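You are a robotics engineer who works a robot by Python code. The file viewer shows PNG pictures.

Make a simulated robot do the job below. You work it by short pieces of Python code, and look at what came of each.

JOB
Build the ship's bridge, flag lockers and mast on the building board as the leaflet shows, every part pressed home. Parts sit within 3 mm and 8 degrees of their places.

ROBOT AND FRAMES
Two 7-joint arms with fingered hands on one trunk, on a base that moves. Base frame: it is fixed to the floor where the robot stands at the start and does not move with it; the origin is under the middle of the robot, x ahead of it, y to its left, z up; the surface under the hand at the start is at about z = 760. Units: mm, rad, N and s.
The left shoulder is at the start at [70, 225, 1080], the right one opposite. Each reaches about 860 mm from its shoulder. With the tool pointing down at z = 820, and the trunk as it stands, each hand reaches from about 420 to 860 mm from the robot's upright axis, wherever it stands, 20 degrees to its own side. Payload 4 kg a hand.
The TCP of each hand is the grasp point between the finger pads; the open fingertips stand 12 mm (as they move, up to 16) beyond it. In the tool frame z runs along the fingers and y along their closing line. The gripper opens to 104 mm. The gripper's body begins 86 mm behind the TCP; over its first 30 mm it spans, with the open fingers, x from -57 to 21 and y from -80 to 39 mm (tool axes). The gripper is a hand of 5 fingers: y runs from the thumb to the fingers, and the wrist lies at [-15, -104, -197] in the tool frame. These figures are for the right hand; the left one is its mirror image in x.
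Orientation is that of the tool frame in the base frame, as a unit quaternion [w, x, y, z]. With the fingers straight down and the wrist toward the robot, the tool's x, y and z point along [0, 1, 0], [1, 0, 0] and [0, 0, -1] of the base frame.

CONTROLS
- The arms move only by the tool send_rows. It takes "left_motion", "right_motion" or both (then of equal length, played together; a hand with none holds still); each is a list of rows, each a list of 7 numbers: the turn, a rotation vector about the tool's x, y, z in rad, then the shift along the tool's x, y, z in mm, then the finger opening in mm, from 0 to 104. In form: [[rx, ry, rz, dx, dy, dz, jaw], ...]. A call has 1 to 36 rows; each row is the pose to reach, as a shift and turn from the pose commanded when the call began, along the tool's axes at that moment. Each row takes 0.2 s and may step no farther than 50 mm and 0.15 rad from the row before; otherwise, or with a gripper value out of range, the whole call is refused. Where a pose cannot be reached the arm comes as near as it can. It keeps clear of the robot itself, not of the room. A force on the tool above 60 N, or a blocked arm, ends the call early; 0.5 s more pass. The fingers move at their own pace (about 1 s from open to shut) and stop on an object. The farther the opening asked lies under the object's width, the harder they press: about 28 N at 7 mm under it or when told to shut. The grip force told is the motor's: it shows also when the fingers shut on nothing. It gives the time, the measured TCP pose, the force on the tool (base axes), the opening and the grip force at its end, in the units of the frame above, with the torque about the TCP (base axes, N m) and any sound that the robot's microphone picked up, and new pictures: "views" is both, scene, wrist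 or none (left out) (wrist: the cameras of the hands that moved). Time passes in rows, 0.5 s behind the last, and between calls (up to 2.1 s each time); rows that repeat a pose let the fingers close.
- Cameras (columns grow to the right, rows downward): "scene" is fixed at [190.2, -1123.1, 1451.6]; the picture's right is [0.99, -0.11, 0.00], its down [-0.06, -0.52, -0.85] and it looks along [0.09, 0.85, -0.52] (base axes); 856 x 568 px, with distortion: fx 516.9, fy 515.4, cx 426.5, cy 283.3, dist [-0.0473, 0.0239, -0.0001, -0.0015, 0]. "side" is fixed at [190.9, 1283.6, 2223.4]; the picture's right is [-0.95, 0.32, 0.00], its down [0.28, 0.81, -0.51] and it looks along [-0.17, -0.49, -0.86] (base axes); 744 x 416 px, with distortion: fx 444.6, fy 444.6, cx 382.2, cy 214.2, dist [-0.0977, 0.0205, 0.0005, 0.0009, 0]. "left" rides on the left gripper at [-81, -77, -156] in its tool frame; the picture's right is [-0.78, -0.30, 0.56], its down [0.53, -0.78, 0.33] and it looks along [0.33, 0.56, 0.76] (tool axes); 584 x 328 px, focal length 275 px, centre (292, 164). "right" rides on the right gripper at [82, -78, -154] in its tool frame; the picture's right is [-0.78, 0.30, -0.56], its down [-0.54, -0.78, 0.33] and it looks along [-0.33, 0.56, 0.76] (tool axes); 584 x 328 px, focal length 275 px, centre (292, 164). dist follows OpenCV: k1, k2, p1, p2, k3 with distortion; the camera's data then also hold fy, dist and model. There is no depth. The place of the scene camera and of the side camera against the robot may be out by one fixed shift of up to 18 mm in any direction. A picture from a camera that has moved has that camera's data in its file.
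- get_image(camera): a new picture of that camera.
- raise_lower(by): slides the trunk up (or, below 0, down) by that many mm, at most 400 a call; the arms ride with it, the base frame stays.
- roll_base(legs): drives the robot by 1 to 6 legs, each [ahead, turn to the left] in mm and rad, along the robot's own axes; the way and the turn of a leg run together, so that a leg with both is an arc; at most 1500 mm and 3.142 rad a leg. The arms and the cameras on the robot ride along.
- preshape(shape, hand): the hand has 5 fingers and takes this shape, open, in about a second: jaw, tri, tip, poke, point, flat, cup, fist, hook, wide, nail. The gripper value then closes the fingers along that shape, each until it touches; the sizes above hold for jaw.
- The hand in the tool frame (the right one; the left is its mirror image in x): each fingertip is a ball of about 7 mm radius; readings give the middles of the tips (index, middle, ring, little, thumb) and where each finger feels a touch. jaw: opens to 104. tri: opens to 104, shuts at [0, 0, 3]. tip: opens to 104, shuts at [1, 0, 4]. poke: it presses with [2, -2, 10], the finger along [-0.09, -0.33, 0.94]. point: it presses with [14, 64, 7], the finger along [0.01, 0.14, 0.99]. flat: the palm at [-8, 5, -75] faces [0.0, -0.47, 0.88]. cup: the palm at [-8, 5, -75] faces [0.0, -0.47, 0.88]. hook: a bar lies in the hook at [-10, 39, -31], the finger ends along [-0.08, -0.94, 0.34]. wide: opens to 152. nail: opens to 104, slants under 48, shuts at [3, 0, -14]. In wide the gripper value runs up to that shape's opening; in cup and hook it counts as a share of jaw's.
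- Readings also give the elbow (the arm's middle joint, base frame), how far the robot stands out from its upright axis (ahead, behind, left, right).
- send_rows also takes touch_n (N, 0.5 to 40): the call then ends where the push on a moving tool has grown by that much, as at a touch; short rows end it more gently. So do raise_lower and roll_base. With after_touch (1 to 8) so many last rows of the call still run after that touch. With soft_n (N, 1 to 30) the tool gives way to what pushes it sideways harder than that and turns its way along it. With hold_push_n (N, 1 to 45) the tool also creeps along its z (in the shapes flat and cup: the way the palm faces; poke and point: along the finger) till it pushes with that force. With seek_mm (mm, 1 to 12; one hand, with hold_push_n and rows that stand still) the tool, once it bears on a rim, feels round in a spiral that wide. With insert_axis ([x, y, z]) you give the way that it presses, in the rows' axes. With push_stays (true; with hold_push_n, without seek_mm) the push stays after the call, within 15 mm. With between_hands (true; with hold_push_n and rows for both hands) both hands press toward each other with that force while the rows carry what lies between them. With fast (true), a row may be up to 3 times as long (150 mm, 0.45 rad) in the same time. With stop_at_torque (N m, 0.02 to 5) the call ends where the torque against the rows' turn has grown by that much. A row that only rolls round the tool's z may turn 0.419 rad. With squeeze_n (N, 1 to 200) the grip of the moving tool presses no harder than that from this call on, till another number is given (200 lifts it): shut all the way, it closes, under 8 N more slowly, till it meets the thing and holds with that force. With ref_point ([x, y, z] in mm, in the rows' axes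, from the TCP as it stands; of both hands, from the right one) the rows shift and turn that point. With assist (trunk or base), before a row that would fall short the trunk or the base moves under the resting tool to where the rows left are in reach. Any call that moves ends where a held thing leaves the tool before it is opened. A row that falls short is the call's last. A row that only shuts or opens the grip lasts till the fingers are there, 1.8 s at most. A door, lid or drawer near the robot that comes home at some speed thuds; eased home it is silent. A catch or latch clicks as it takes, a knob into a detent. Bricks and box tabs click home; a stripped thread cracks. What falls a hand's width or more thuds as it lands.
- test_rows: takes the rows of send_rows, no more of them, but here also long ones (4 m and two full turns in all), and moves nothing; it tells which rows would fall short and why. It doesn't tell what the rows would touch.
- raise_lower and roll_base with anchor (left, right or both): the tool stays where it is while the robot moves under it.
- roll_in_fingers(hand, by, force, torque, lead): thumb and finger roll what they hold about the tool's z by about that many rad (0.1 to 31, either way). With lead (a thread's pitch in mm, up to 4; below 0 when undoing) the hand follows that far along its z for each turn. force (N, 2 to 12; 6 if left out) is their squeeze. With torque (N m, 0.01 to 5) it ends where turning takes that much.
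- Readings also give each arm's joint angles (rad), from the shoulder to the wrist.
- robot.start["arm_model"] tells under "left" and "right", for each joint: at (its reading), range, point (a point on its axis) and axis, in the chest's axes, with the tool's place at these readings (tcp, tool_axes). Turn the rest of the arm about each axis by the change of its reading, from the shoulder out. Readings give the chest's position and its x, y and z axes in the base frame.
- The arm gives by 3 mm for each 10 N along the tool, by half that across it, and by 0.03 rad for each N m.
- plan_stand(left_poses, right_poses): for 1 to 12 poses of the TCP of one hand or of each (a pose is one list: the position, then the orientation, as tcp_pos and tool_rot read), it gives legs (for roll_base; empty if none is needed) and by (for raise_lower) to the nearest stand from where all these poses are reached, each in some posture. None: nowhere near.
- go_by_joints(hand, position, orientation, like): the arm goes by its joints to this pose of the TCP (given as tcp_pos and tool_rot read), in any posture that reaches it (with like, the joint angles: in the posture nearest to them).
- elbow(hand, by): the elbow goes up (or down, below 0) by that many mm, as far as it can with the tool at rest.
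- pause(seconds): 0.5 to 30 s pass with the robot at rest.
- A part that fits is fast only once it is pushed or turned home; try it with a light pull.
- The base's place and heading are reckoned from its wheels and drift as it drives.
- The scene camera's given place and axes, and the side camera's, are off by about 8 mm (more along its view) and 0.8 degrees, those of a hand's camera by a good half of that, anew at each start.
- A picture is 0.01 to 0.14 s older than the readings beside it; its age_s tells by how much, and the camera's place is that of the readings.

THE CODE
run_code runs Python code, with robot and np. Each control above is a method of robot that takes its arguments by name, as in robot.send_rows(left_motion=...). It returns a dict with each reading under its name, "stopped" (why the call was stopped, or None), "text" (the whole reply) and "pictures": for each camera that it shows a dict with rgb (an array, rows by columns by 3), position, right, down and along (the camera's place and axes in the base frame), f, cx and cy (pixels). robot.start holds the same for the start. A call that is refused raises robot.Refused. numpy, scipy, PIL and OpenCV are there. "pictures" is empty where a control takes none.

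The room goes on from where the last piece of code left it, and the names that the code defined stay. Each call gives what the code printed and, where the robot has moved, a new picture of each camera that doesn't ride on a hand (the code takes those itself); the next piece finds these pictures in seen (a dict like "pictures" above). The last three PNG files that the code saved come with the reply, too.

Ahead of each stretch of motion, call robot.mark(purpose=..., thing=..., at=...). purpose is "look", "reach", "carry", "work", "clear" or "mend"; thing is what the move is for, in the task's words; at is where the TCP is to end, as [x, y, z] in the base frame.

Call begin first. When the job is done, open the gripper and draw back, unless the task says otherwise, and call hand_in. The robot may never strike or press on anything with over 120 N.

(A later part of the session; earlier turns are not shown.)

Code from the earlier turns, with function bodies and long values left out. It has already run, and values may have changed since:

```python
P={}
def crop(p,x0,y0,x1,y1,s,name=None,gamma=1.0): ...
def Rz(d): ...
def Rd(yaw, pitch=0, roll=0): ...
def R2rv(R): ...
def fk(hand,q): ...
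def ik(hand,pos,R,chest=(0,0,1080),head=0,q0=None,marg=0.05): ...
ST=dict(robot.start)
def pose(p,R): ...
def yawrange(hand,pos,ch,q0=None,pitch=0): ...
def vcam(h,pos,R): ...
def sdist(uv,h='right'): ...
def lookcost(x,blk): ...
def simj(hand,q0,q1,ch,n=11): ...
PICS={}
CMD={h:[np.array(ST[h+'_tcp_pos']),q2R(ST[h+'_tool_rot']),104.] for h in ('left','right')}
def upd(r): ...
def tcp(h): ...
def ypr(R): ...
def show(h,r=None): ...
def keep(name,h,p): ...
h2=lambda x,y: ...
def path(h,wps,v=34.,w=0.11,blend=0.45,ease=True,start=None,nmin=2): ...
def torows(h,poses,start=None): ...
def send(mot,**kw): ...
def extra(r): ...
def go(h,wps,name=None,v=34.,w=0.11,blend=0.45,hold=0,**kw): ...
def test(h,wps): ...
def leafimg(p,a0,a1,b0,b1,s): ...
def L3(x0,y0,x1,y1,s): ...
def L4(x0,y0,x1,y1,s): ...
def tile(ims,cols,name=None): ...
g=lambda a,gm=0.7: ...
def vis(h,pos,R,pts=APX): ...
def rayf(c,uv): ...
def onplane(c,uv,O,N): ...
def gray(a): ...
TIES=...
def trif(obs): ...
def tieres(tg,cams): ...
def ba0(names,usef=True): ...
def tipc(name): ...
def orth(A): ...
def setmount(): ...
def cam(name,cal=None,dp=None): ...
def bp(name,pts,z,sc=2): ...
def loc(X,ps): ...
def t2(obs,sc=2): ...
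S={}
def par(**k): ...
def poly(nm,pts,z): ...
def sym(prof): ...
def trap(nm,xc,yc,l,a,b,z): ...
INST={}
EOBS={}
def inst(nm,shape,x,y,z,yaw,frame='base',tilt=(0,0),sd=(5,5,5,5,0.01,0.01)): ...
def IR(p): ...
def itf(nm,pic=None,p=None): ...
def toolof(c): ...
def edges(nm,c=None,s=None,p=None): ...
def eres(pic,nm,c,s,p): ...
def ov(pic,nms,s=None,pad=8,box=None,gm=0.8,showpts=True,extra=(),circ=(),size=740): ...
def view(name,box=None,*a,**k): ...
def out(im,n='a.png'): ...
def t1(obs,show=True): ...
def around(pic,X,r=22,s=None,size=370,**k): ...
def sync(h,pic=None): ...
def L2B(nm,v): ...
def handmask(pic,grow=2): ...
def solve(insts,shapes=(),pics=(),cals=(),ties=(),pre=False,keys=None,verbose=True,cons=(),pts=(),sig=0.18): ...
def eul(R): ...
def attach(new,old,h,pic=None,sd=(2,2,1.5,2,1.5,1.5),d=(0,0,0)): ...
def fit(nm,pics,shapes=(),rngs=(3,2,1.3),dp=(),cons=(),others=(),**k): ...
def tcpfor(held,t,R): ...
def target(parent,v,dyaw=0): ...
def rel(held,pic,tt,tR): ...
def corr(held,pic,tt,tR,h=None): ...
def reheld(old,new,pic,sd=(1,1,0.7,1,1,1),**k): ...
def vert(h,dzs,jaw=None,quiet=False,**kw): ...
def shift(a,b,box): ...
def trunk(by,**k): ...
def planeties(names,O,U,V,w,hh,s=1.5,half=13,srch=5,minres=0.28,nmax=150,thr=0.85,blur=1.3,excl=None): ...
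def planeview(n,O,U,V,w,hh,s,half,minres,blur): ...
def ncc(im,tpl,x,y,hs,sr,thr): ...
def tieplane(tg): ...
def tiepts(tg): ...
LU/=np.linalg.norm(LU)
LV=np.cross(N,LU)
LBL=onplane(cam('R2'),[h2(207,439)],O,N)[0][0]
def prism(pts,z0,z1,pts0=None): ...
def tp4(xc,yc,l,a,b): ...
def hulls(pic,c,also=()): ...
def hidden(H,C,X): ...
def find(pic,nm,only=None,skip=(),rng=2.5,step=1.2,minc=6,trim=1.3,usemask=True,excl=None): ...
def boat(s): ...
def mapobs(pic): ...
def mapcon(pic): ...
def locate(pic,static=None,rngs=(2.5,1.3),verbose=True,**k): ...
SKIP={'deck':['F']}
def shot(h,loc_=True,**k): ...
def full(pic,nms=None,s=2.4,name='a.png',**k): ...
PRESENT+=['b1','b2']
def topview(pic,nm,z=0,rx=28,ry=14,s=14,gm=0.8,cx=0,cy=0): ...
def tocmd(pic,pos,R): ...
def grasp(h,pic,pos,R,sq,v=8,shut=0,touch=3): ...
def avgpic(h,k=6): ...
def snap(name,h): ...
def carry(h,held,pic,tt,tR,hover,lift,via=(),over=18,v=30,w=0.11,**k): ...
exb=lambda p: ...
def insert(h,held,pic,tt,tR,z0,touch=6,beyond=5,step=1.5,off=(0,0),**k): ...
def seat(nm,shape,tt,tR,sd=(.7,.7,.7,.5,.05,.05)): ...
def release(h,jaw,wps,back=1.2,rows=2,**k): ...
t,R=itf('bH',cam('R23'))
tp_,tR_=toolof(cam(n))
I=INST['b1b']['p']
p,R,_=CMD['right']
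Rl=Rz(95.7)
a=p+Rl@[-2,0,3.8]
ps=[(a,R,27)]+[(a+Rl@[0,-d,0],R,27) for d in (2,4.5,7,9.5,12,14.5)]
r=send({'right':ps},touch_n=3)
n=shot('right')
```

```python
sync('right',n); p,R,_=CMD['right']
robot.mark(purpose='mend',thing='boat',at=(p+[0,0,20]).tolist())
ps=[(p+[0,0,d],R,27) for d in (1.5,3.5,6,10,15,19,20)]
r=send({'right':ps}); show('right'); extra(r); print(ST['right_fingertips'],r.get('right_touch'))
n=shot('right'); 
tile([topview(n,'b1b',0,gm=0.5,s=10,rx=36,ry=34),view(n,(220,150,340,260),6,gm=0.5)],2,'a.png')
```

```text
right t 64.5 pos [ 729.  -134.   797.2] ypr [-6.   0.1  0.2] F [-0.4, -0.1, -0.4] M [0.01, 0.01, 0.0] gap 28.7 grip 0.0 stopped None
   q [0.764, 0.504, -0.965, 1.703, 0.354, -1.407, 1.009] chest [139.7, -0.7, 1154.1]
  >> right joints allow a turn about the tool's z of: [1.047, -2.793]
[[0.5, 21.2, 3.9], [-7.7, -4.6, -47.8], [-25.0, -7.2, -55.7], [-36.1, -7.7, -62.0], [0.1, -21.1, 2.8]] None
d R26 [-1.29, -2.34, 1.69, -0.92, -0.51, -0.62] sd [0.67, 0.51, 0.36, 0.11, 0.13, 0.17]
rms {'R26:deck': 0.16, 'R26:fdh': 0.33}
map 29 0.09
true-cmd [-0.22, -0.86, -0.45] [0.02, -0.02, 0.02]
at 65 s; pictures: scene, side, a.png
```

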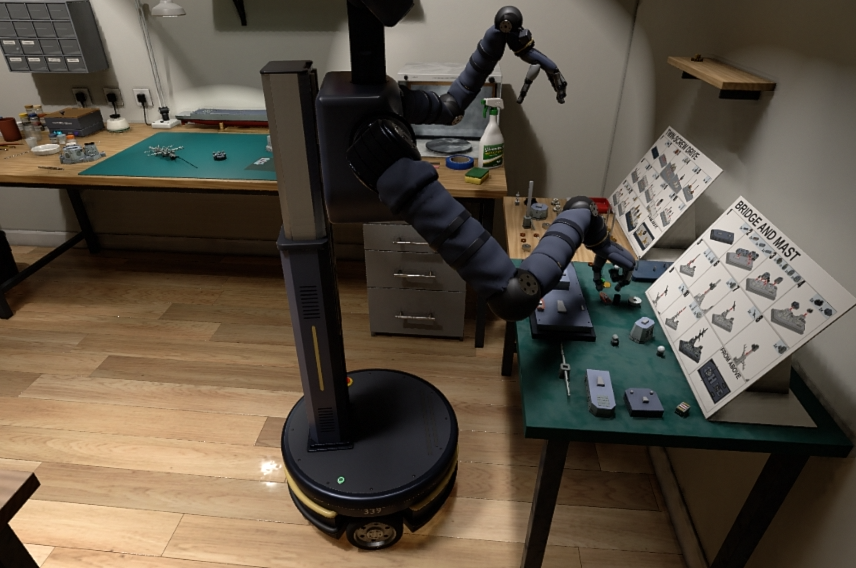

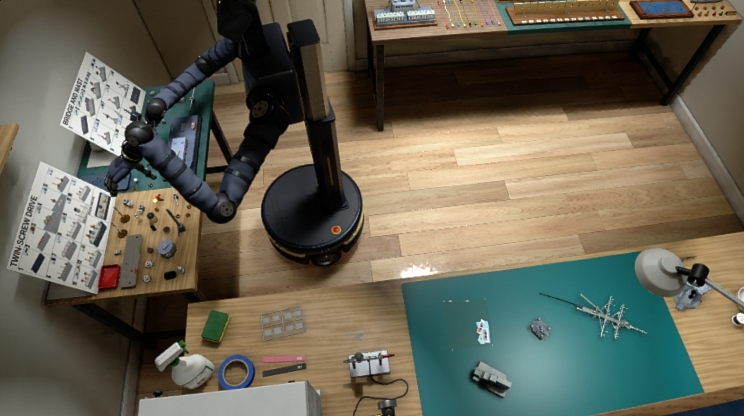

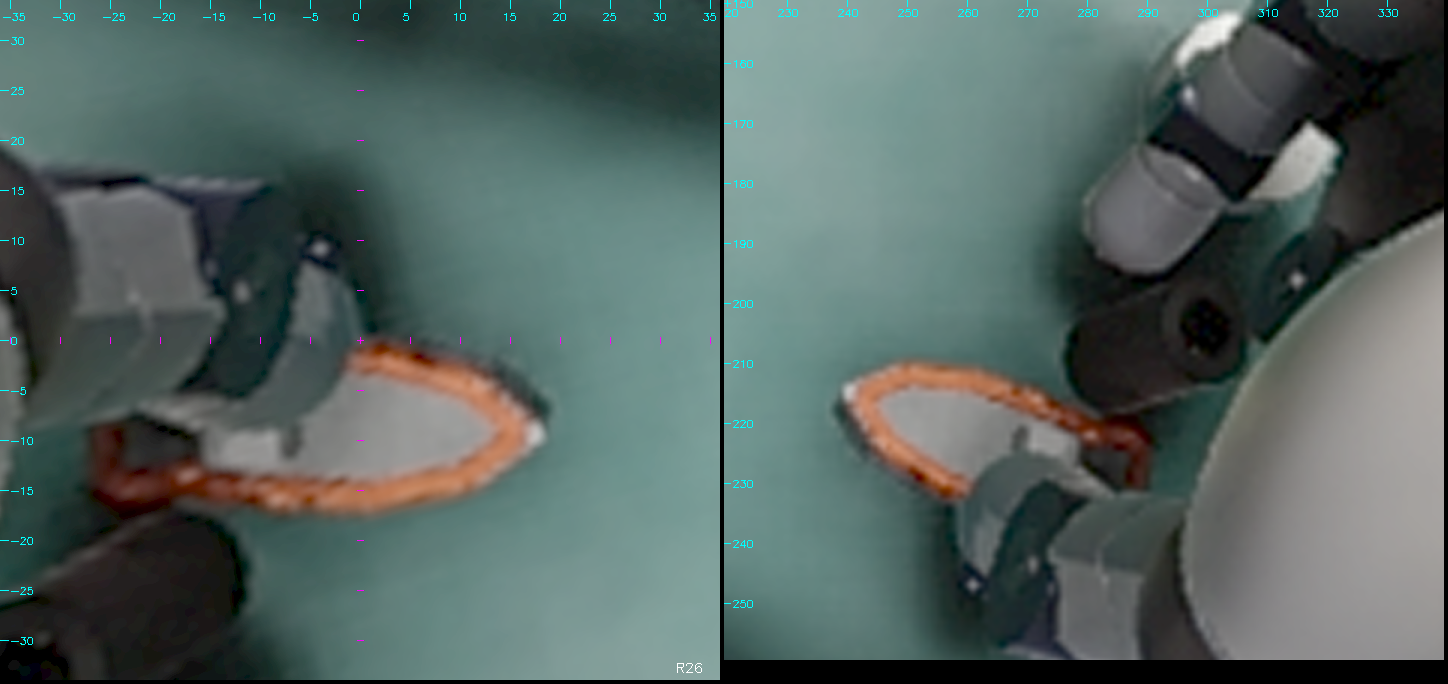

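```python
def rebuild(names,insts,cals=('right',),shapes=None,verbose=True,refind=True):
    T,M=planeties(names,LBL+LU*(-3)+LV*312,LU,-LV,432,315); old=TIES['leaf']; TIES['leaf']=dict(T=T,O=old['O'],U=old['U'],V=old['V'],p=old['p'],**M)
    keys=[k for k in EOBS if k[0] in names and INST[k[1]]['frame']=='base' and k[1] in insts]
    if refind:
        for k in keys: find(*k,rng=1.3)
    ties=[t for t in TIES]
    solve(insts,shapes if shapes is not None else list(S),names,list(cals),ties,True,keys=keys,verbose=verbose)
    for t in ties: tiepts(TIES[t])
import time; t0=time.time()
RN=['R0','R1','R2','R3','R4','R5','R6','R7b','R8','R9','R10','R14','R15','R16','R18','R19','R21','R22','R24','R26']
rebuild(RN,['deck','fdh0','adh0','fdh','b1','b2'],verbose=2); print(time.time()-t0)
t=L2B('b1b',[-5,-8.3,0]); inst('b1c','boat',t[0],t[1],INST['b1']['p'][2],93.5,sd=(4,4,.2,10,.01,.01)); fit('b1c',[n])
print('spacer',loc([742.8,-155.2,784.6],INST['b1c']['p']))
out(ov(n,['b1c'],pad=20,gm=0.45))
```

```text
i deck [604.7, -117.68, 793.36, 78.92, -0.01, -0.02] sd [0.29, 0.32, 0.68, 0.05, 0.02, 0.03]
i fdh0 [653.46, -355.11, 783.54, 169.75, 0.0, -0.0] sd [0.28, 0.28, 0.68, 0.06, 0.01, 0.01]
i adh0 [583.57, -450.82, 781.67, 74.83, -0.0, -0.0] sd [0.34, 0.32, 0.72, 0.07, 0.01, 0.01]
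i fdh [616.57, -56.86, 817.49, 78.83, -0.06, 0.08] sd [0.31, 0.34, 0.68, 0.06, 0.06, 0.08]
i b1 [714.48, -135.85, 769.96, 83.85, 0.0, 0.0] sd [0.27, 0.29, 0.68, 0.08, 0.01, 0.01]
i b2 [704.69, -202.69, 769.85, 66.5, 0.0, 0.0] sd [0.26, 0.28, 0.68, 0.13, 0.01, 0.01]
d R0 [-0.53, -0.22, -0.08, 0.04, 0.14, 0.35] sd [0.6, 0.51, 0.56, 0.46, 0.46, 0.32]
d R1 [0.62, 0.65, -0.42, -0.11, -0.19, -0.08] sd [0.55, 0.64, 0.49, 0.46, 0.46, 0.3]
d R2 [-0.25, -0.02, -0.47, 0.2, 0.05, 0.32] sd [0.62, 0.65, 0.38, 0.32, 0.32, 0.28]
d R3 [0.44, 0.07, 0.25, -0.17, -0.38, 0.08] sd [0.63, 0.62, 0.38, 0.3, 0.28, 0.24]
d R4 [0.16, 0.35, -0.79, -0.26, 0.46, -0.27] sd [0.64, 0.69, 0.44, 0.35, 0.38, 0.27]
d R5 [-0.0, 0.86, -0.92, 0.4, -0.13, 0.06] sd [0.45, 0.5, 0.32, 0.31, 0.29, 0.21]
d R6 [-0.09, 0.66, -0.45, 0.01, 0.95, 0.28] sd [0.51, 0.46, 0.37, 0.31, 0.33, 0.19]
d R7b [-0.17, -0.13, 0.14, -0.34, -0.73, -0.61] sd [0.54, 0.42, 0.38, 0.31, 0.32, 0.19]
d R8 [1.63, -1.59, -0.91, 0.03, -0.33, 0.43] sd [0.53, 0.43, 0.39, 0.31, 0.33, 0.2]
d R9 [0.02, 0.29, -0.03, 0.5, 0.06, -0.78] sd [0.39, 0.34, 0.28, 0.21, 0.21, 0.2]
d R10 [-1.01, 0.61, 0.39, 0.36, -0.46, 0.07] sd [0.39, 0.34, 0.29, 0.21, 0.21, 0.2]
d R14 [0.76, 0.01, -0.15, -0.3, 0.47, -0.24] sd [0.36, 0.32, 0.26, 0.21, 0.21, 0.19]
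d R15 [0.92, -0.03, 0.32, 0.77, -0.46, 0.43] sd [0.36, 0.32, 0.26, 0.21, 0.21, 0.19]
d R16 [0.85, 0.57, 0.25, 0.39, 0.6, -0.63] sd [0.5, 0.37, 0.31, 0.22, 0.2, 0.18]
d R18 [-0.39, -1.5, 0.62, -0.04, -0.44, -0.38] sd [0.47, 0.38, 0.32, 0.22, 0.2, 0.19]
d R19 [-1.25, 0.38, 0.04, -0.41, 1.14, -0.23] sd [0.43, 0.35, 0.34, 0.22, 0.21, 0.2]
d R21 [-1.07, -0.44, 0.65, -0.67, 0.29, 0.07] sd [0.41, 0.35, 0.28, 0.18, 0.18, 0.17]
d R22 [0.25, 0.31, 0.95, -0.39, -1.12, 0.86] sd [0.47, 0.39, 0.31, 0.18, 0.18, 0.19]
d R24 [-0.31, -0.37, 0.48, 0.47, 0.15, 0.31] sd [0.62, 0.54, 0.38, 0.19, 0.2, 0.23]
d R26 [-0.38, -0.46, 0.19, -0.18, -0.29, -0.08] sd [0.62, 0.49, 0.36, 0.2, 0.2, 0.22]
c right [15.33, 0.41, 4.16, 7.26, 0.82, -4.28, 0.17] sd [0.57, 0.48, 0.69, 0.39, 0.43, 0.6, 0.12]
t leaf [-0.72, -1.22, 0.38] sd [0.78, 0.51, 0.46]
c pre [-1.83, -1.22, 1.18] sd [0.5, 0.61, 0.7]
dL=310.0(0.3) dW=116.1(0.1) dxm=95.0(0.2) dWb=88.1(0.1) kFx=61.8(0.1) kFl=67.9(0.2) kFa=24.2(0.1) kFb=13.6(0.2) kFh=5.6(0.1) kAx=-87.8(0.1) kAl=42.3(0.1) kAa=18.1(0.1) kAb=9.9(0.1) kAh=5.8(0.0) kBx=-87.6(0.1) kBy=46.9(0.0) kBl=14.8(0.1) kBa=4.5(0.1) kBb=2.4(0.1) kBh=4.2(0.1) fL=148.6(0.1) fW=55.9(0.1) fxm=51.5(0.1) fWb=25.1(0.1) kTx=14.1(0.0) kTl=24.1(0.0) kTa=20.2(0.1) kTb=10.9(0.1) kTh=5.5(0.1) kCx=62.0(0.1) kCl=5.3(0.1) kCa=5.2(0.1) kCb=2.9(0.1) kCh=4.2(0.1) aL=102.9(0.1) aW=41.9(0.1) axm=-40.0(0.2) aWb=22.7(0.4) kUx=16.0(0.1) kUl=20.0(0.1) kUa=11.9(0.1) kUb=6.2(0.1) kUh=5.2(0.2) bL=326.0(3.0) bW=135.0(3.0) bH=-20.0(3.0) tL=40.7(0.1) tW=13.6(0.0) tx1=6.4(0.2) tx2=15.6(0.1) tW2=9.0(0.1) cnx=-4.8(0.0) cnl=7.2(0.0) cnw=6.4(0.0) cnh=4.5(0.0) 
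rms {'R0:deck': 0.04, 'R1:deck': 0.05, 'R5:deck': 0.14, 'R6:deck': 0.05, 'R5:fdh0': 0.07, 'R6:fdh0': 0.06, 'R1:fdh0': 0.07, 'R5:adh0': 0.05, 'R6:adh0': 0.07, 'R7b:deck': 0.05, 'R7b:fdh0': 0.05, 'R7b:adh0': 0.07, 'R8:deck': 0.08, 'R8:adh0': 0.06, 'R9:deck': 0.03, 'R10:deck': 0.02, 'R14:deck': 0.04, 'R14:fdh': 0.06, 'R0:b2': 0.18, 'R1:b2': 0.09, 'R5:b2': 0.1, 'R6:b2': 0.11, 'R7b:b2': 0.07, 'R8:b2': 0.13, 'R0:b1': 0.11, 'R1:b1': 0.09, 'R2:b1': 0.06, 'R6:b1': 0.14, 'R7b:b1': 0.13, 'R8:b1': 0.12, 'R15:deck': 0.04, 'R15:fdh': 0.07, 'R16:deck': 0.09, 'R16:b1': 0.07, 'R16:b2': 0.09, 'R18:deck': 0.09, 'R18:b1': 0.07, 'R19:deck': 0.05, 'R19:fdh': 0.04, 'R19:b1': 0.06, 'R21:deck': 0.05, 'R21:fdh': 0.04, 'R21:b1': 0.06, 'R22:deck': 0.05, 'R22:fdh': 0.08, 'R22:b1': 0.11, 'R24:deck': 0.04, 'R24:fdh': 0.05, 'R26:deck': 0.04, 'R26:fdh': 0.07}
14.2401864528656
i b1c [723.13, -137.72, 769.89, 92.9, -0.0, 0.0] sd [0.08, 0.1, 0.19, 0.21, 0.01, 0.01]
rms {'R26:b1c': 0.11}
spacer [[-18.5 -18.8  14.7]]
at 65 s; pictures: a.png
```

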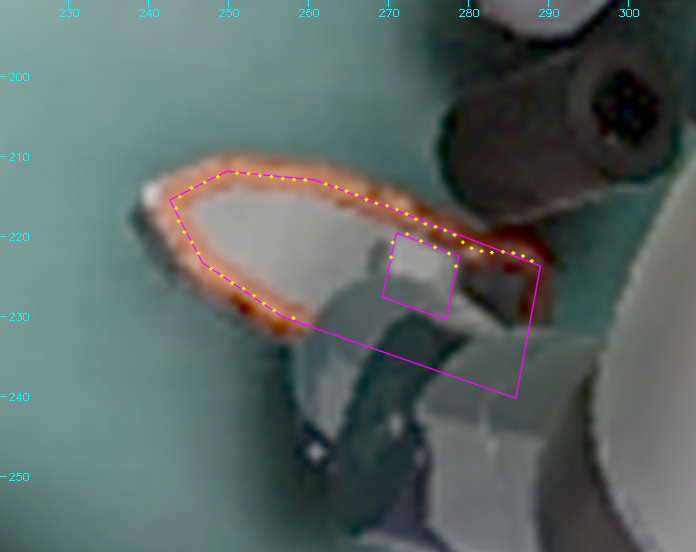

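```python
ZT=759.8
gp=L2B('b1c',[-0.5,0.5,0]); gp[2]=771.7; gy=INST['b1c']['p'][3]-90
robot.mark(purpose='reach',thing='boat',at=gp.tolist())
cp,cR=tocmd(n,gp,Rd(gy))
r=send({'right':path('right',[(cp+[0,0,17],cR,27),(cp,cR,27)],v=7,w=0.06)},touch_n=2.5); show('right'); extra(r)
if not r['stopped']:
    r=send({'right':[(cp,cR,0)]},squeeze_n=6); show('right'); extra(r); print('tips',ST['right_fingertips'],'touch',r.get('right_touch'))
n=shot('right'); attach('bH','b1c','right',n,sd=(2,2,.6,6,2,2)); fit('bH',[n]); t,R=itf('bH',cam(n)); print(t,eul(R))
tile([ov(n,['bH'],pad=15,gm=0.45),topview(n,'bH',0,gm=0.45,s=13)],2,'a.png')
```

```text
right t 66.5 pos [ 721.6 -137.8  771.8] ypr [2.8 0.2 0.2] F [-0.2, -0.4, 0.5] M [-0.03, 0.04, 0.0] gap 28.7 grip 0.1 stopped None
   q [0.726, 0.555, -0.981, 1.691, 0.403, -1.253, 0.878] chest [139.5, -0.8, 1154.1]
  >> right joints allow a turn about the tool's z of: [1.222, -2.443]
right t 67.2 pos [ 721.7 -137.5  772.1] ypr [2.8 0.2 0.2] F [-0.8, 0.5, 1.6] M [0.02, -0.04, -0.02] gap 16.7 grip 0.0 stopped None
   q [0.728, 0.555, -0.981, 1.691, 0.403, -1.253, 0.878] chest [139.5, -0.7, 1154.1]
  >> right joints allow a turn about the tool's z of: [1.222, -2.443]
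tips [[0.0, 15.3, 3.9], [-7.7, -4.6, -47.8], [-25.0, -7.2, -55.7], [-36.1, -7.7, -62.0], [0.1, -15.0, 3.0]] touch [[2.5, 17.6, 11.5], None, None, None, None]
d R27 [-0.45, -0.2, 1.05, 1.1, -0.36, 0.55] sd [0.56, 0.33, 0.33, 0.07, 0.06, 0.1]
rms {'R27:deck': 0.06, 'R27:fdh': 0.07}
map 24 0.02
true-cmd [0.66, -0.09, 0.93] [-0.11, 0.11, 0.25]
i bH [1.61, 0.08, -3.2, 88.99, 1.43, 0.29] sd [0.23, 0.25, 0.45, 0.63, 1.16, 0.58]
rms {'R27:bH': 0.12}
[ 724.6 -137.9  769.6] [91.8  1.3  0.1]
at 67 s; pictures: scene, side, a.png
```

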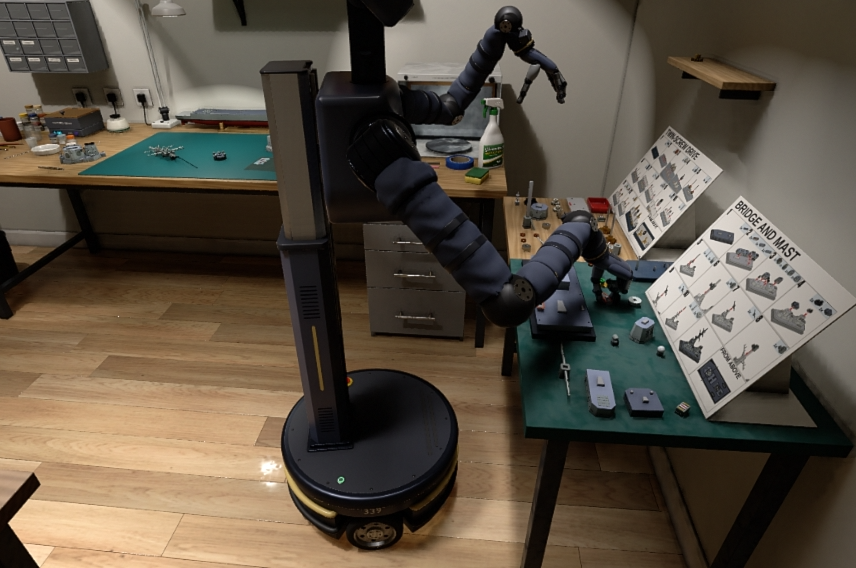

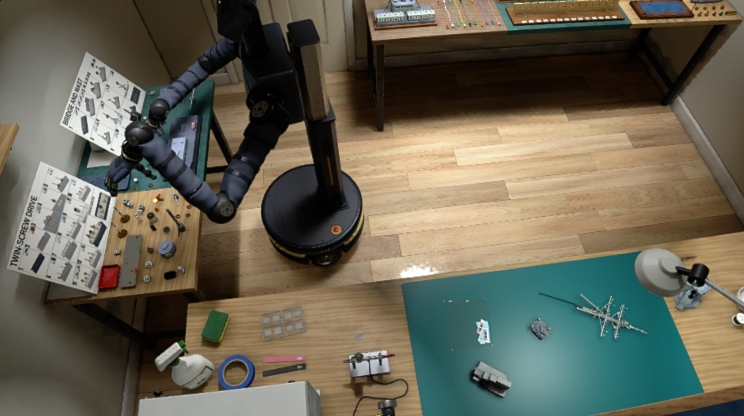

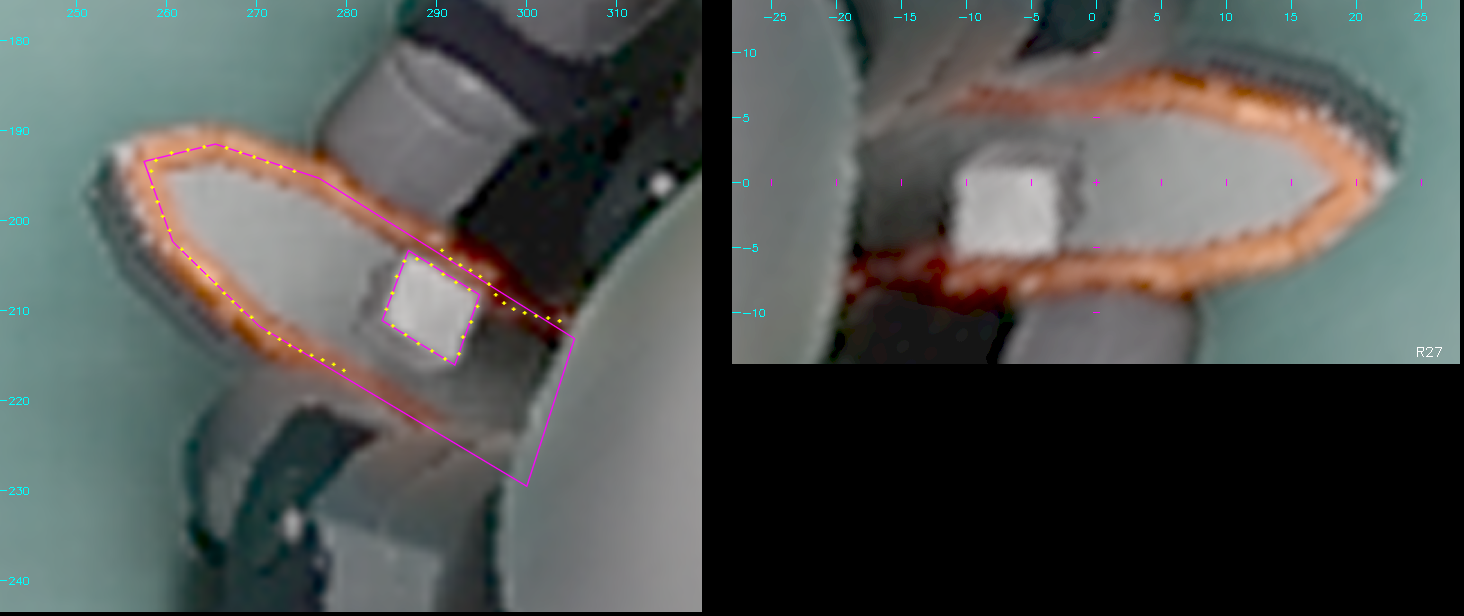

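```python
p,R,_=CMD['right']; r=send({'right':[(p+[0,0,0.8],R,0),(p+[0,0,1.0],R,0)]}); show('right'); extra(r); print('tips',ST['right_fingertips'],'touch',r.get('right_touch'))
n=shot('right'); print(PICS[n]['n']); reheld('bH','bH',n,sd=(2,2,1,6,4,4)); t,R=itf('bH',cam(n)); print(t,eul(R))
tile([ov(n,['bH'],pad=15,gm=0.45),topview(n,'bH',0,gm=0.45,s=13)],2,'a.png')
```

```text
right t 68.2 pos [ 720.9 -138.8  772.6] ypr [ 2.8 -0.   0. ] F [-0.8, 0.6, 0.6] M [0.04, 0.02, -0.02] gap 10.3 grip 6.4 stopped None
   q [0.726, 0.557, -0.981, 1.695, 0.403, -1.257, 0.878] chest [139.6, -0.7, 1154.1]
  >> right joints allow a turn about the tool's z of: [1.222, -2.443]
tips [[1.3, 12.0, 3.7], [-8.3, -3.2, -52.7], [-24.6, -7.6, -61.4], [-36.3, -7.3, -66.6], [-0.6, -12.4, 2.9]] touch [[1.2, 8.3, 3.5], None, None, None, [-1.1, -6.8, 2.2]]
d R28 [-1.14, 0.61, 0.19, 0.56, 0.53, 0.5] sd [0.56, 0.32, 0.32, 0.07, 0.05, 0.1]
rms {'R28:deck': 0.07, 'R28:fdh': 0.07}
map 25 0.02
true-cmd [-0.49, -0.07, 0.23] [-0.12, -0.04, 0.19]
6
i bH [1.03, 0.12, -2.94, 89.03, 2.62, 2.49] sd [0.3, 0.33, 0.6, 0.79, 1.49, 0.63]
rms {'R28:bH': 0.13}
[ 722.9 -137.8  770.2] [91.8  2.6  2.4]
at 68 s; pictures: scene, side, a.png
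```

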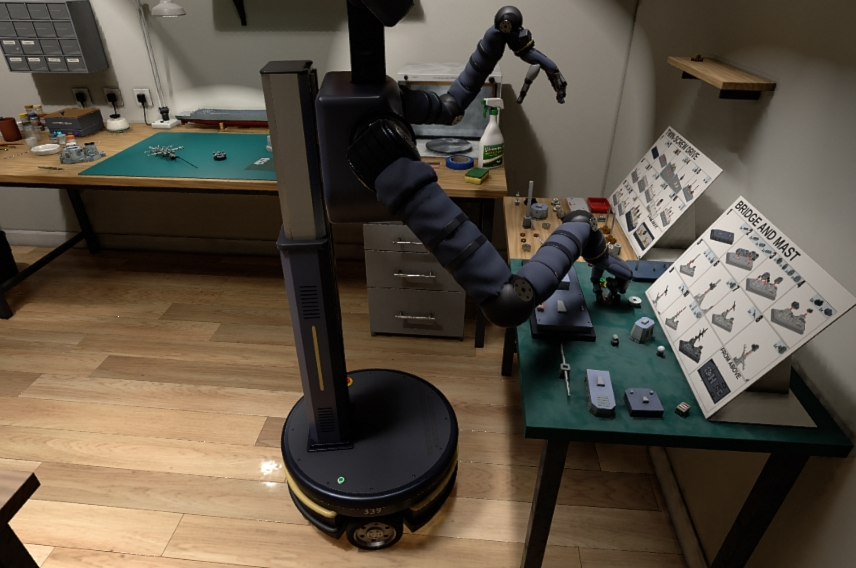

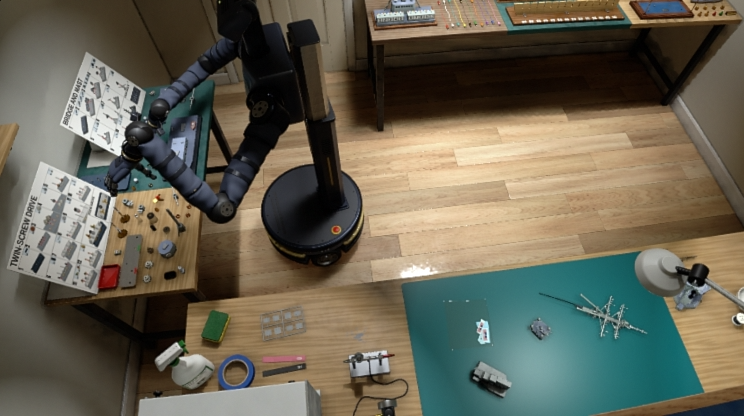

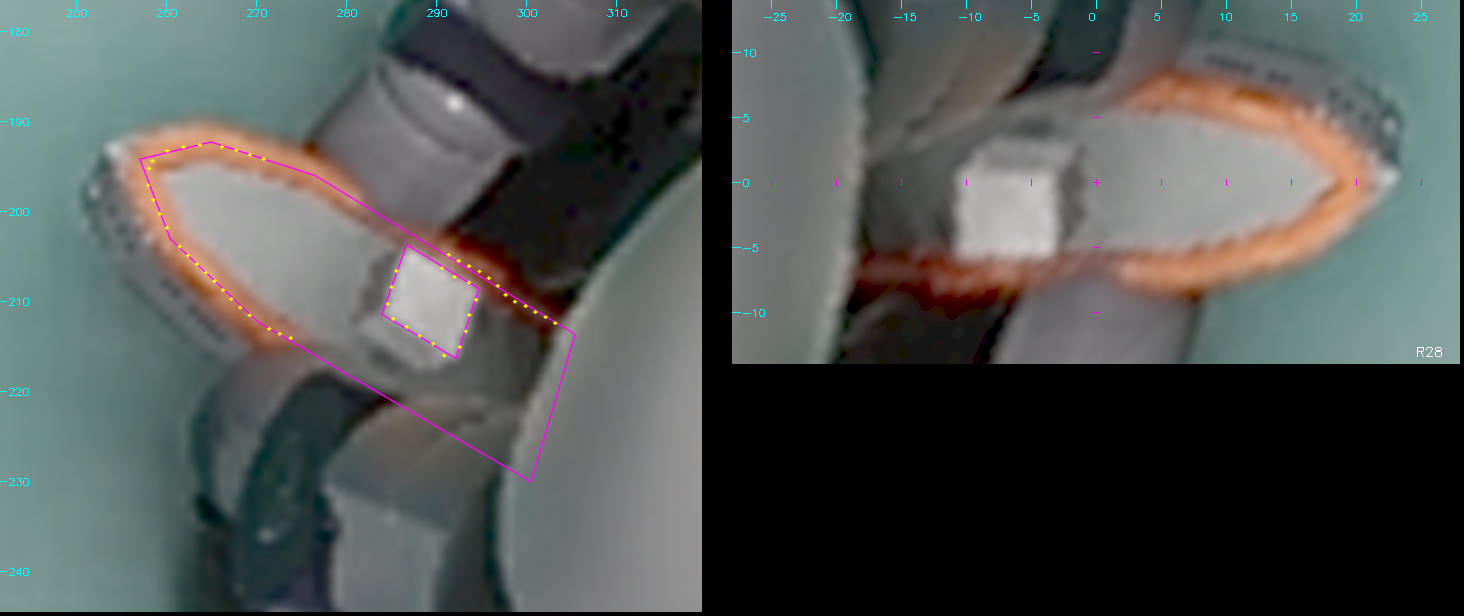

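```python
HB=9.9
tt,tR=target('deck',[S['kBx'],-S['kBy'],HB])
INST['bH']['p'][4:]*=0.6
robot.mark(purpose='carry',thing='boat',at=tcpfor('bH',tt,tR)[0].tolist())
PRESENT.append('bH')
carry('right','bH',n,tt,tR,8,838,over=18,v=22)
n=shot('right')
reheld('bH','bH2',n,sd=(1,1,.5,3,3,3)); d,e=rel('bH2',n,tt,tR)
out(ov(n,['bH2','deck','boatP'],box=(150,120,400,328),s=5,gm=0.55))
```

```text
right t 70.9 pos [ 634.2 -212.4  813.2] ypr [-10.2   1.7   1.4] F [0.6, 0.3, 1.2] M [-0.01, 0.04, -0.01] gap 9.6 grip 6.1 stopped None
   q [0.565, 0.848, -0.885, 2.128, 0.365, -1.445, 1.171] chest [140.0, -0.4, 1153.2]
  >> right joints allow a turn about the tool's z of: [0.698, -4.014]
tips [[1.3, 12.0, 3.7], [-8.0, -2.3, -57.5], [-24.7, -4.8, -64.8], [-37.2, -5.5, -70.3], [-0.6, -12.4, 2.9]] touch [[0.6, 6.5, 4.1], None, None, None, [0.3, -6.6, 2.2]]
d R29 [0.24, 2.87, 0.88, -0.26, -0.44, 0.6] sd [0.35, 0.25, 0.22, 0.06, 0.06, 0.07]
rms {'R29:deck': 0.07, 'R29:fdh': 0.05}
map 54 0.03
true-cmd [0.93, 0.19, -0.36] [0.06, -0.01, 0.01]
i bH2 [1.21, 0.1, -3.16, 90.39, 1.48, 0.68] sd [0.2, 0.23, 0.4, 0.63, 1.18, 0.58]
rms {'R29:bH2': 0.1}
part - target (target axes): [0.36, -1.07, 7.42] yaw,pitch,roll [1.41, -0.07, -0.85]
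at 71 s; pictures: scene, side, a.png
```

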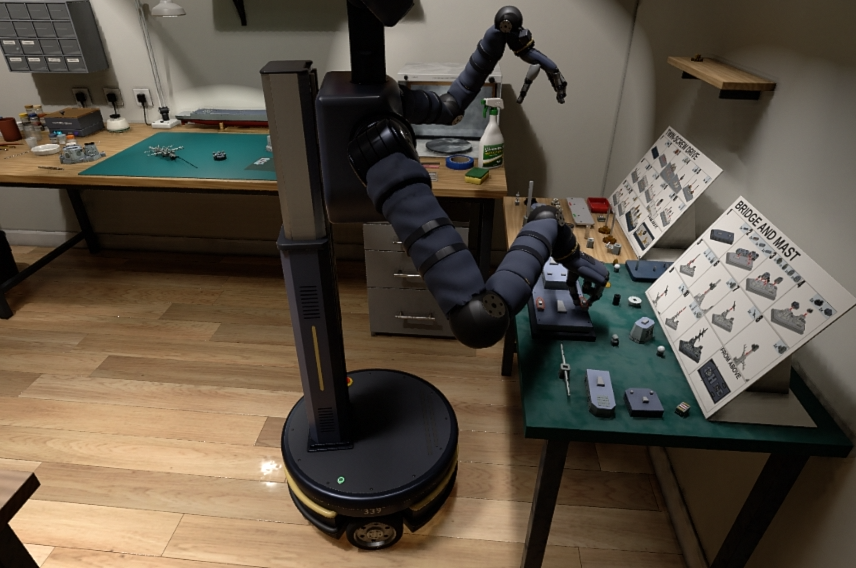

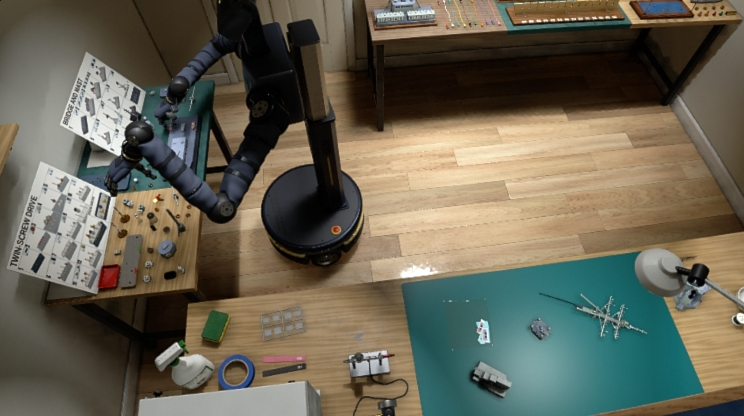

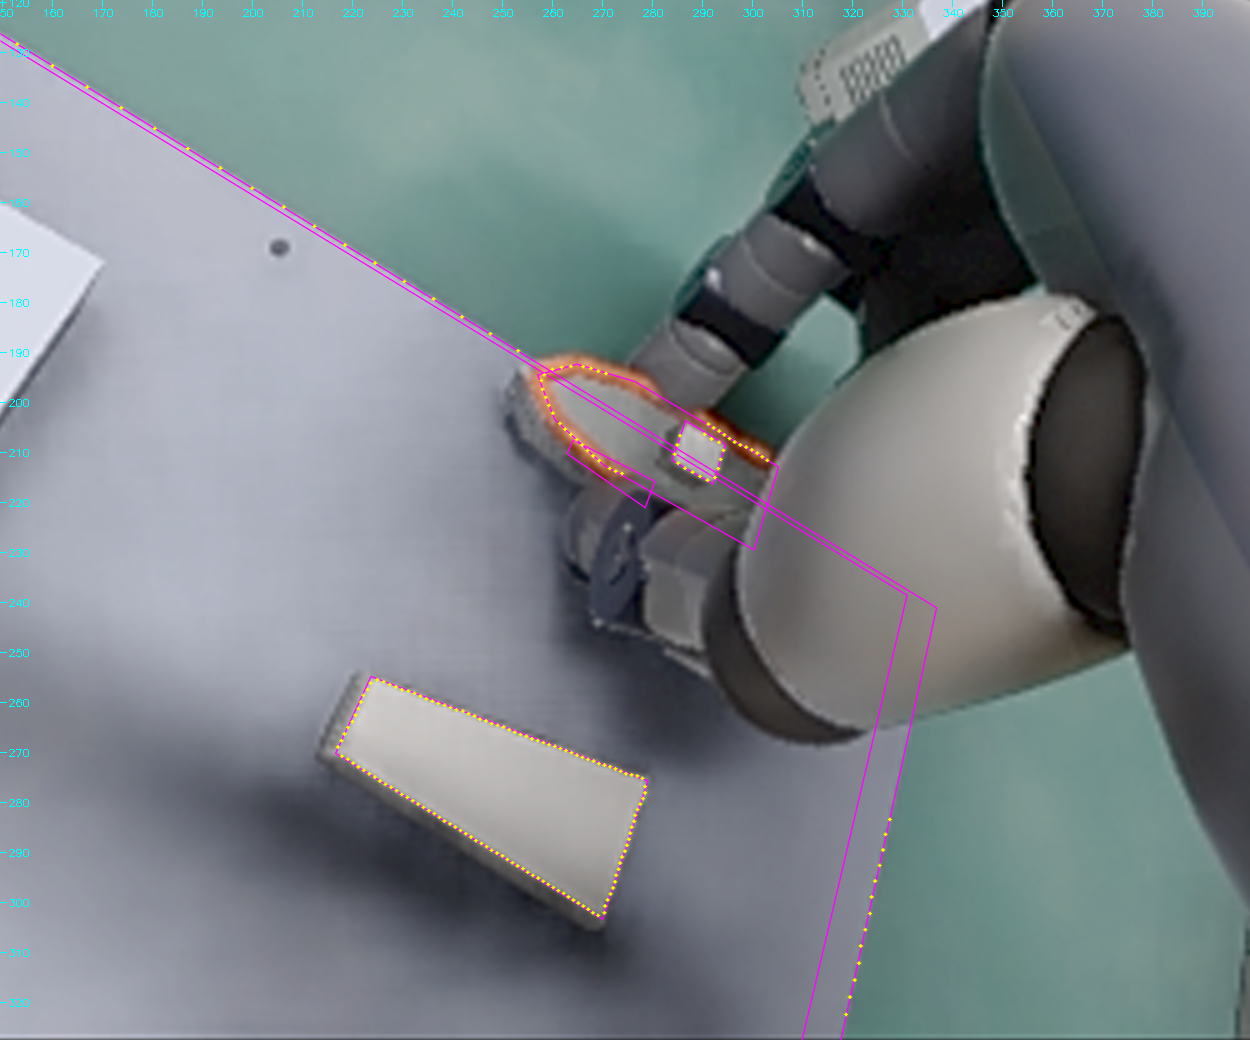

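```python
robot.mark(purpose='work',thing='boat',at=tcpfor('bH2',tt,tR)[0].tolist())
r=insert('right','bH2',n,tt,tR,5.5,touch=5,beyond=4,off=0.25*d[:2]); print(r.get('right_touch'))
n=shot('right',verbose=False); reheld('bH2','bH3',n,sd=(1,1,1,3,3,3)); d,e=rel('bH3',n,tt,tR)
```

```text
STOPPED: stopped in row 8 (right hand): the force on the tool changed by as much as was asked; the commanded pose now lies on the row's line, as far along as the tool got
right t 73.2 pos [ 632.4 -212.4  806.5] ypr [-11.5   0.7   1.4] F [0.4, -0.9, 1.7] M [0.01, 0.02, -0.02] gap 9.5 grip 6.1 stopped stopped in row 8 (right hand): the force on the tool changed by as much as was asked; the commanded pose now lies on the row's line, as far along as the tool got
   q [0.559, 0.833, -0.887, 2.11, 0.358, -1.457, 1.183] chest [139.8, -0.3, 1153.0]
  >> right joints allow a turn about the tool's z of: [0.698, -4.014]
  >> heard: snap
  >> stopped in row 8 (right hand): the force on the tool changed by as much as was asked; the commanded pose now lies on the row's line, as far along as the tool got
by the readings the part is 0.7 above its seat
[[0.7, 7.7, 3.7], None, None, None, [1.2, -8.7, 3.4]]
i bH3 [1.57, -0.06, -3.32, 90.2, 3.02, -1.02] sd [0.27, 0.29, 0.54, 0.69, 1.33, 0.62]
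rms {'R30:bH3': 0.11}
part - target (target axes): [0.06, -0.6, -0.1] yaw,pitch,roll [-0.11, 1.56, -1.67]
at 73 s; pictures: scene, side
```

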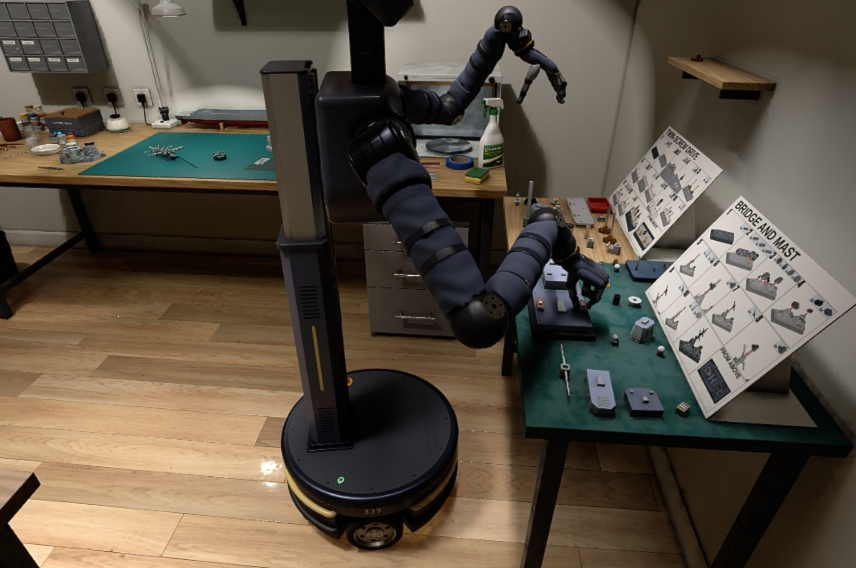

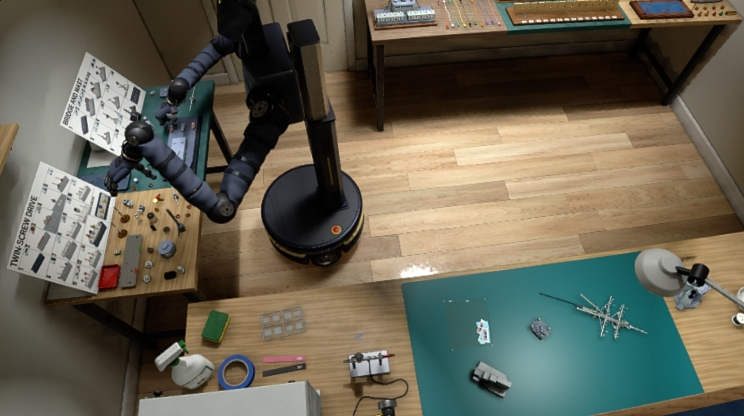

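```python
r=vert('right',[1.5,2.8,2.8,2.8])
B=bp('R5',[(285,484),(302,459),(373,434),(395,440),(426,522),(319,576)],776); print(B)
ps_=np.r_[B[[1,2,4,5]].mean(0),80]; print(loc(B,ps_)); print(loc(bp('R5',[(312.5,485.5),(383,457),(365,509)],780),ps_))
print(loc(B,INST['adh0']['p']))
tile([around(p_,[652,-480,772],45,size=500,gm=0.6) for p_ in ['R1','R5']],2,'a.png')
sv=lambda nm:dict(PICS[nm]); crop(P['scene'],615,375,700,425,12,'b.png',0.6)
```

```text
right t 74.0 pos [ 632.5 -212.5  806.1] F [-0.4, -1.1, -2.3] mean [0.42, -0.44, -2.55] M [-0.01, -0.03, 0.02] gap 9.4 grip 6.1
[[ 628.1 -457.8  776. ]
 [ 639.9 -451.   776. ]
 [ 675.7 -457.4  776. ]
 [ 684.3 -466.3  776. ]
 [ 676.7 -513.5  776. ]
 [ 621.2 -504.4  776. ]]
[[ 19.   29.    0. ]
 [ 27.8  18.6   0. ]
 [ 27.7 -17.8   0. ]
 [ 20.4 -27.8   0. ]
 [-27.4 -28.5   0. ]
 [-28.1  27.7   0. ]]
[[ 13.4  18.7   4. ]
 [ 13.9 -17.5   4. ]
 [ -7.5  -0.5   4. ]]
[[   4.9  -44.8   -5.7]
 [  14.6  -54.5   -5.7]
 [  17.7  -90.7   -5.7]
 [  11.4 -101.3   -5.7]
 [ -36.1 -106.3   -5.7]
 [ -41.9  -50.4   -5.7]]
at 74 s; pictures: scene, side, a.png, b.png
```

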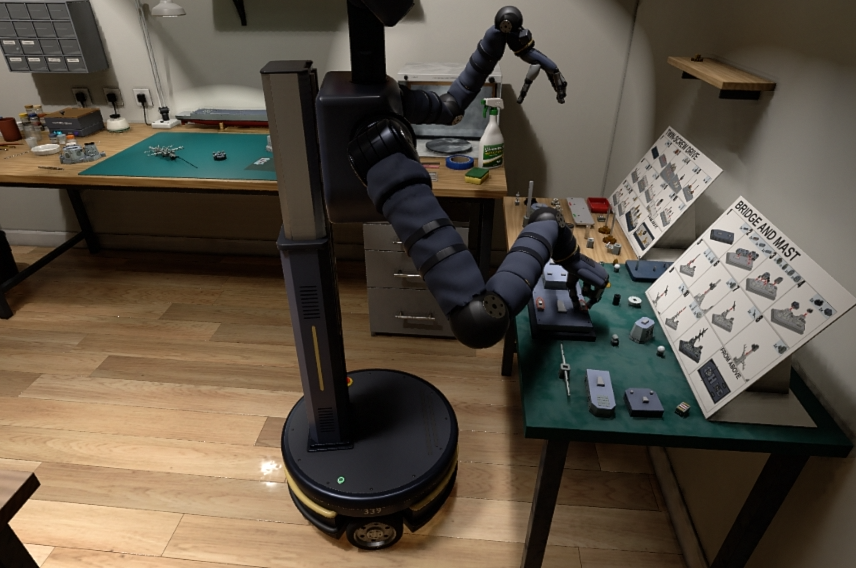

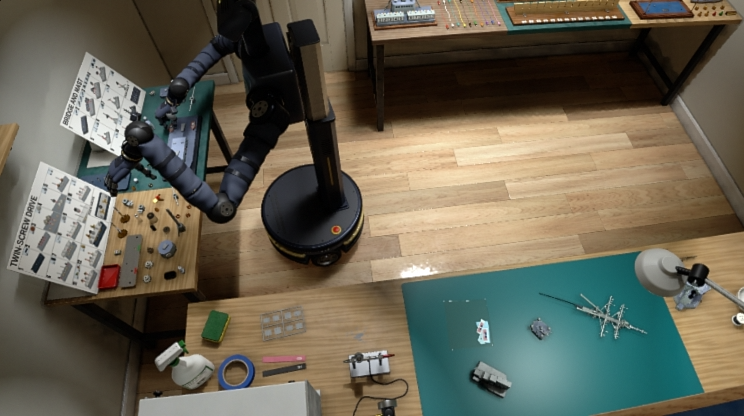

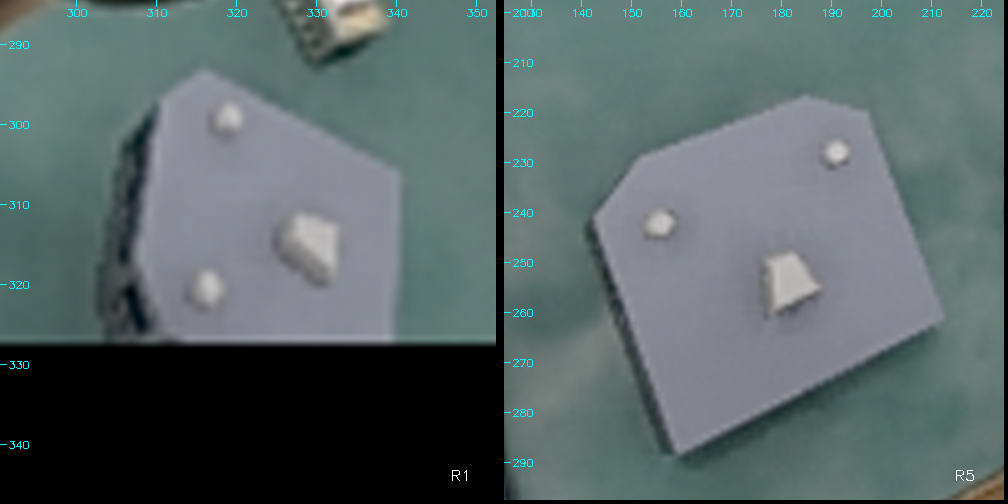

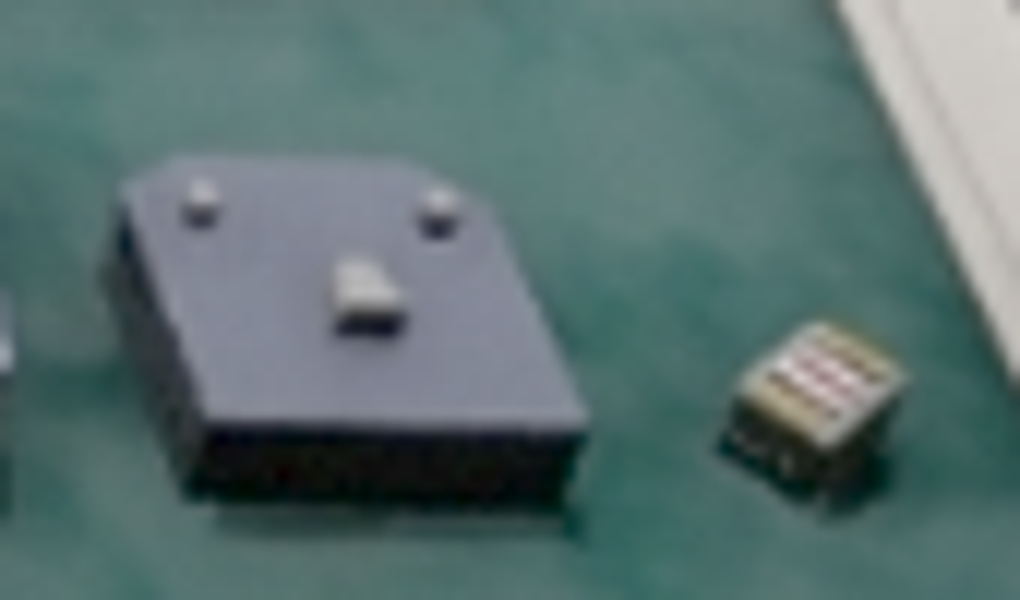

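```python
seat('boatS','boat',tt,tR); SKIP['deck']=['F','b','P','S']
gp=L2B('adh0',[0,0.7,0]); gp[2]=779.3; gy=INST['adh0']['p'][3]-90
robot.mark(purpose='clear',thing='boat',at=(CMD['right'][0]+[0,0,35]).tolist())
r=release('right',30,[(np.r_[gp[:2]+[3,0],845],Rd(gy),70)],rows=3,up=45,v=34,squeeze_n=24)
robot.mark(purpose='reach',thing='aft deckhouse',at=gp.tolist())
r=upd(robot.preshape(shape='tri',hand='right')); CMD['right'][2]=104
n=shot('right'); full(n)
```

```text
right t 77.2 pos [ 586.5 -450.5  842.3] ypr [-15.1   0.1   0.1] F [-0.5, 0.2, -0.2] M [0.0, -0.02, 0.03] gap 70.3 grip 0.0 stopped None
   q [0.248, 1.625, -0.672, 2.063, 0.777, -0.78, 1.131] chest [140.0, -0.3, 1153.0]
  >> right joints allow a turn about the tool's z of: [2.269, -0.349]
d R31 [0.13, 0.39, 0.71, 0.09, 0.37, 0.46] sd [0.59, 0.61, 0.42, 0.13, 0.18, 0.11]
rms {'R31:deck': 0.06, 'R31:adh0': 0.05}
map 12 0.03
true-cmd [0.58, 0.89, -2.0] [0.09, 0.05, -0.1]
at 82 s; pictures: scene, side, a.png
```

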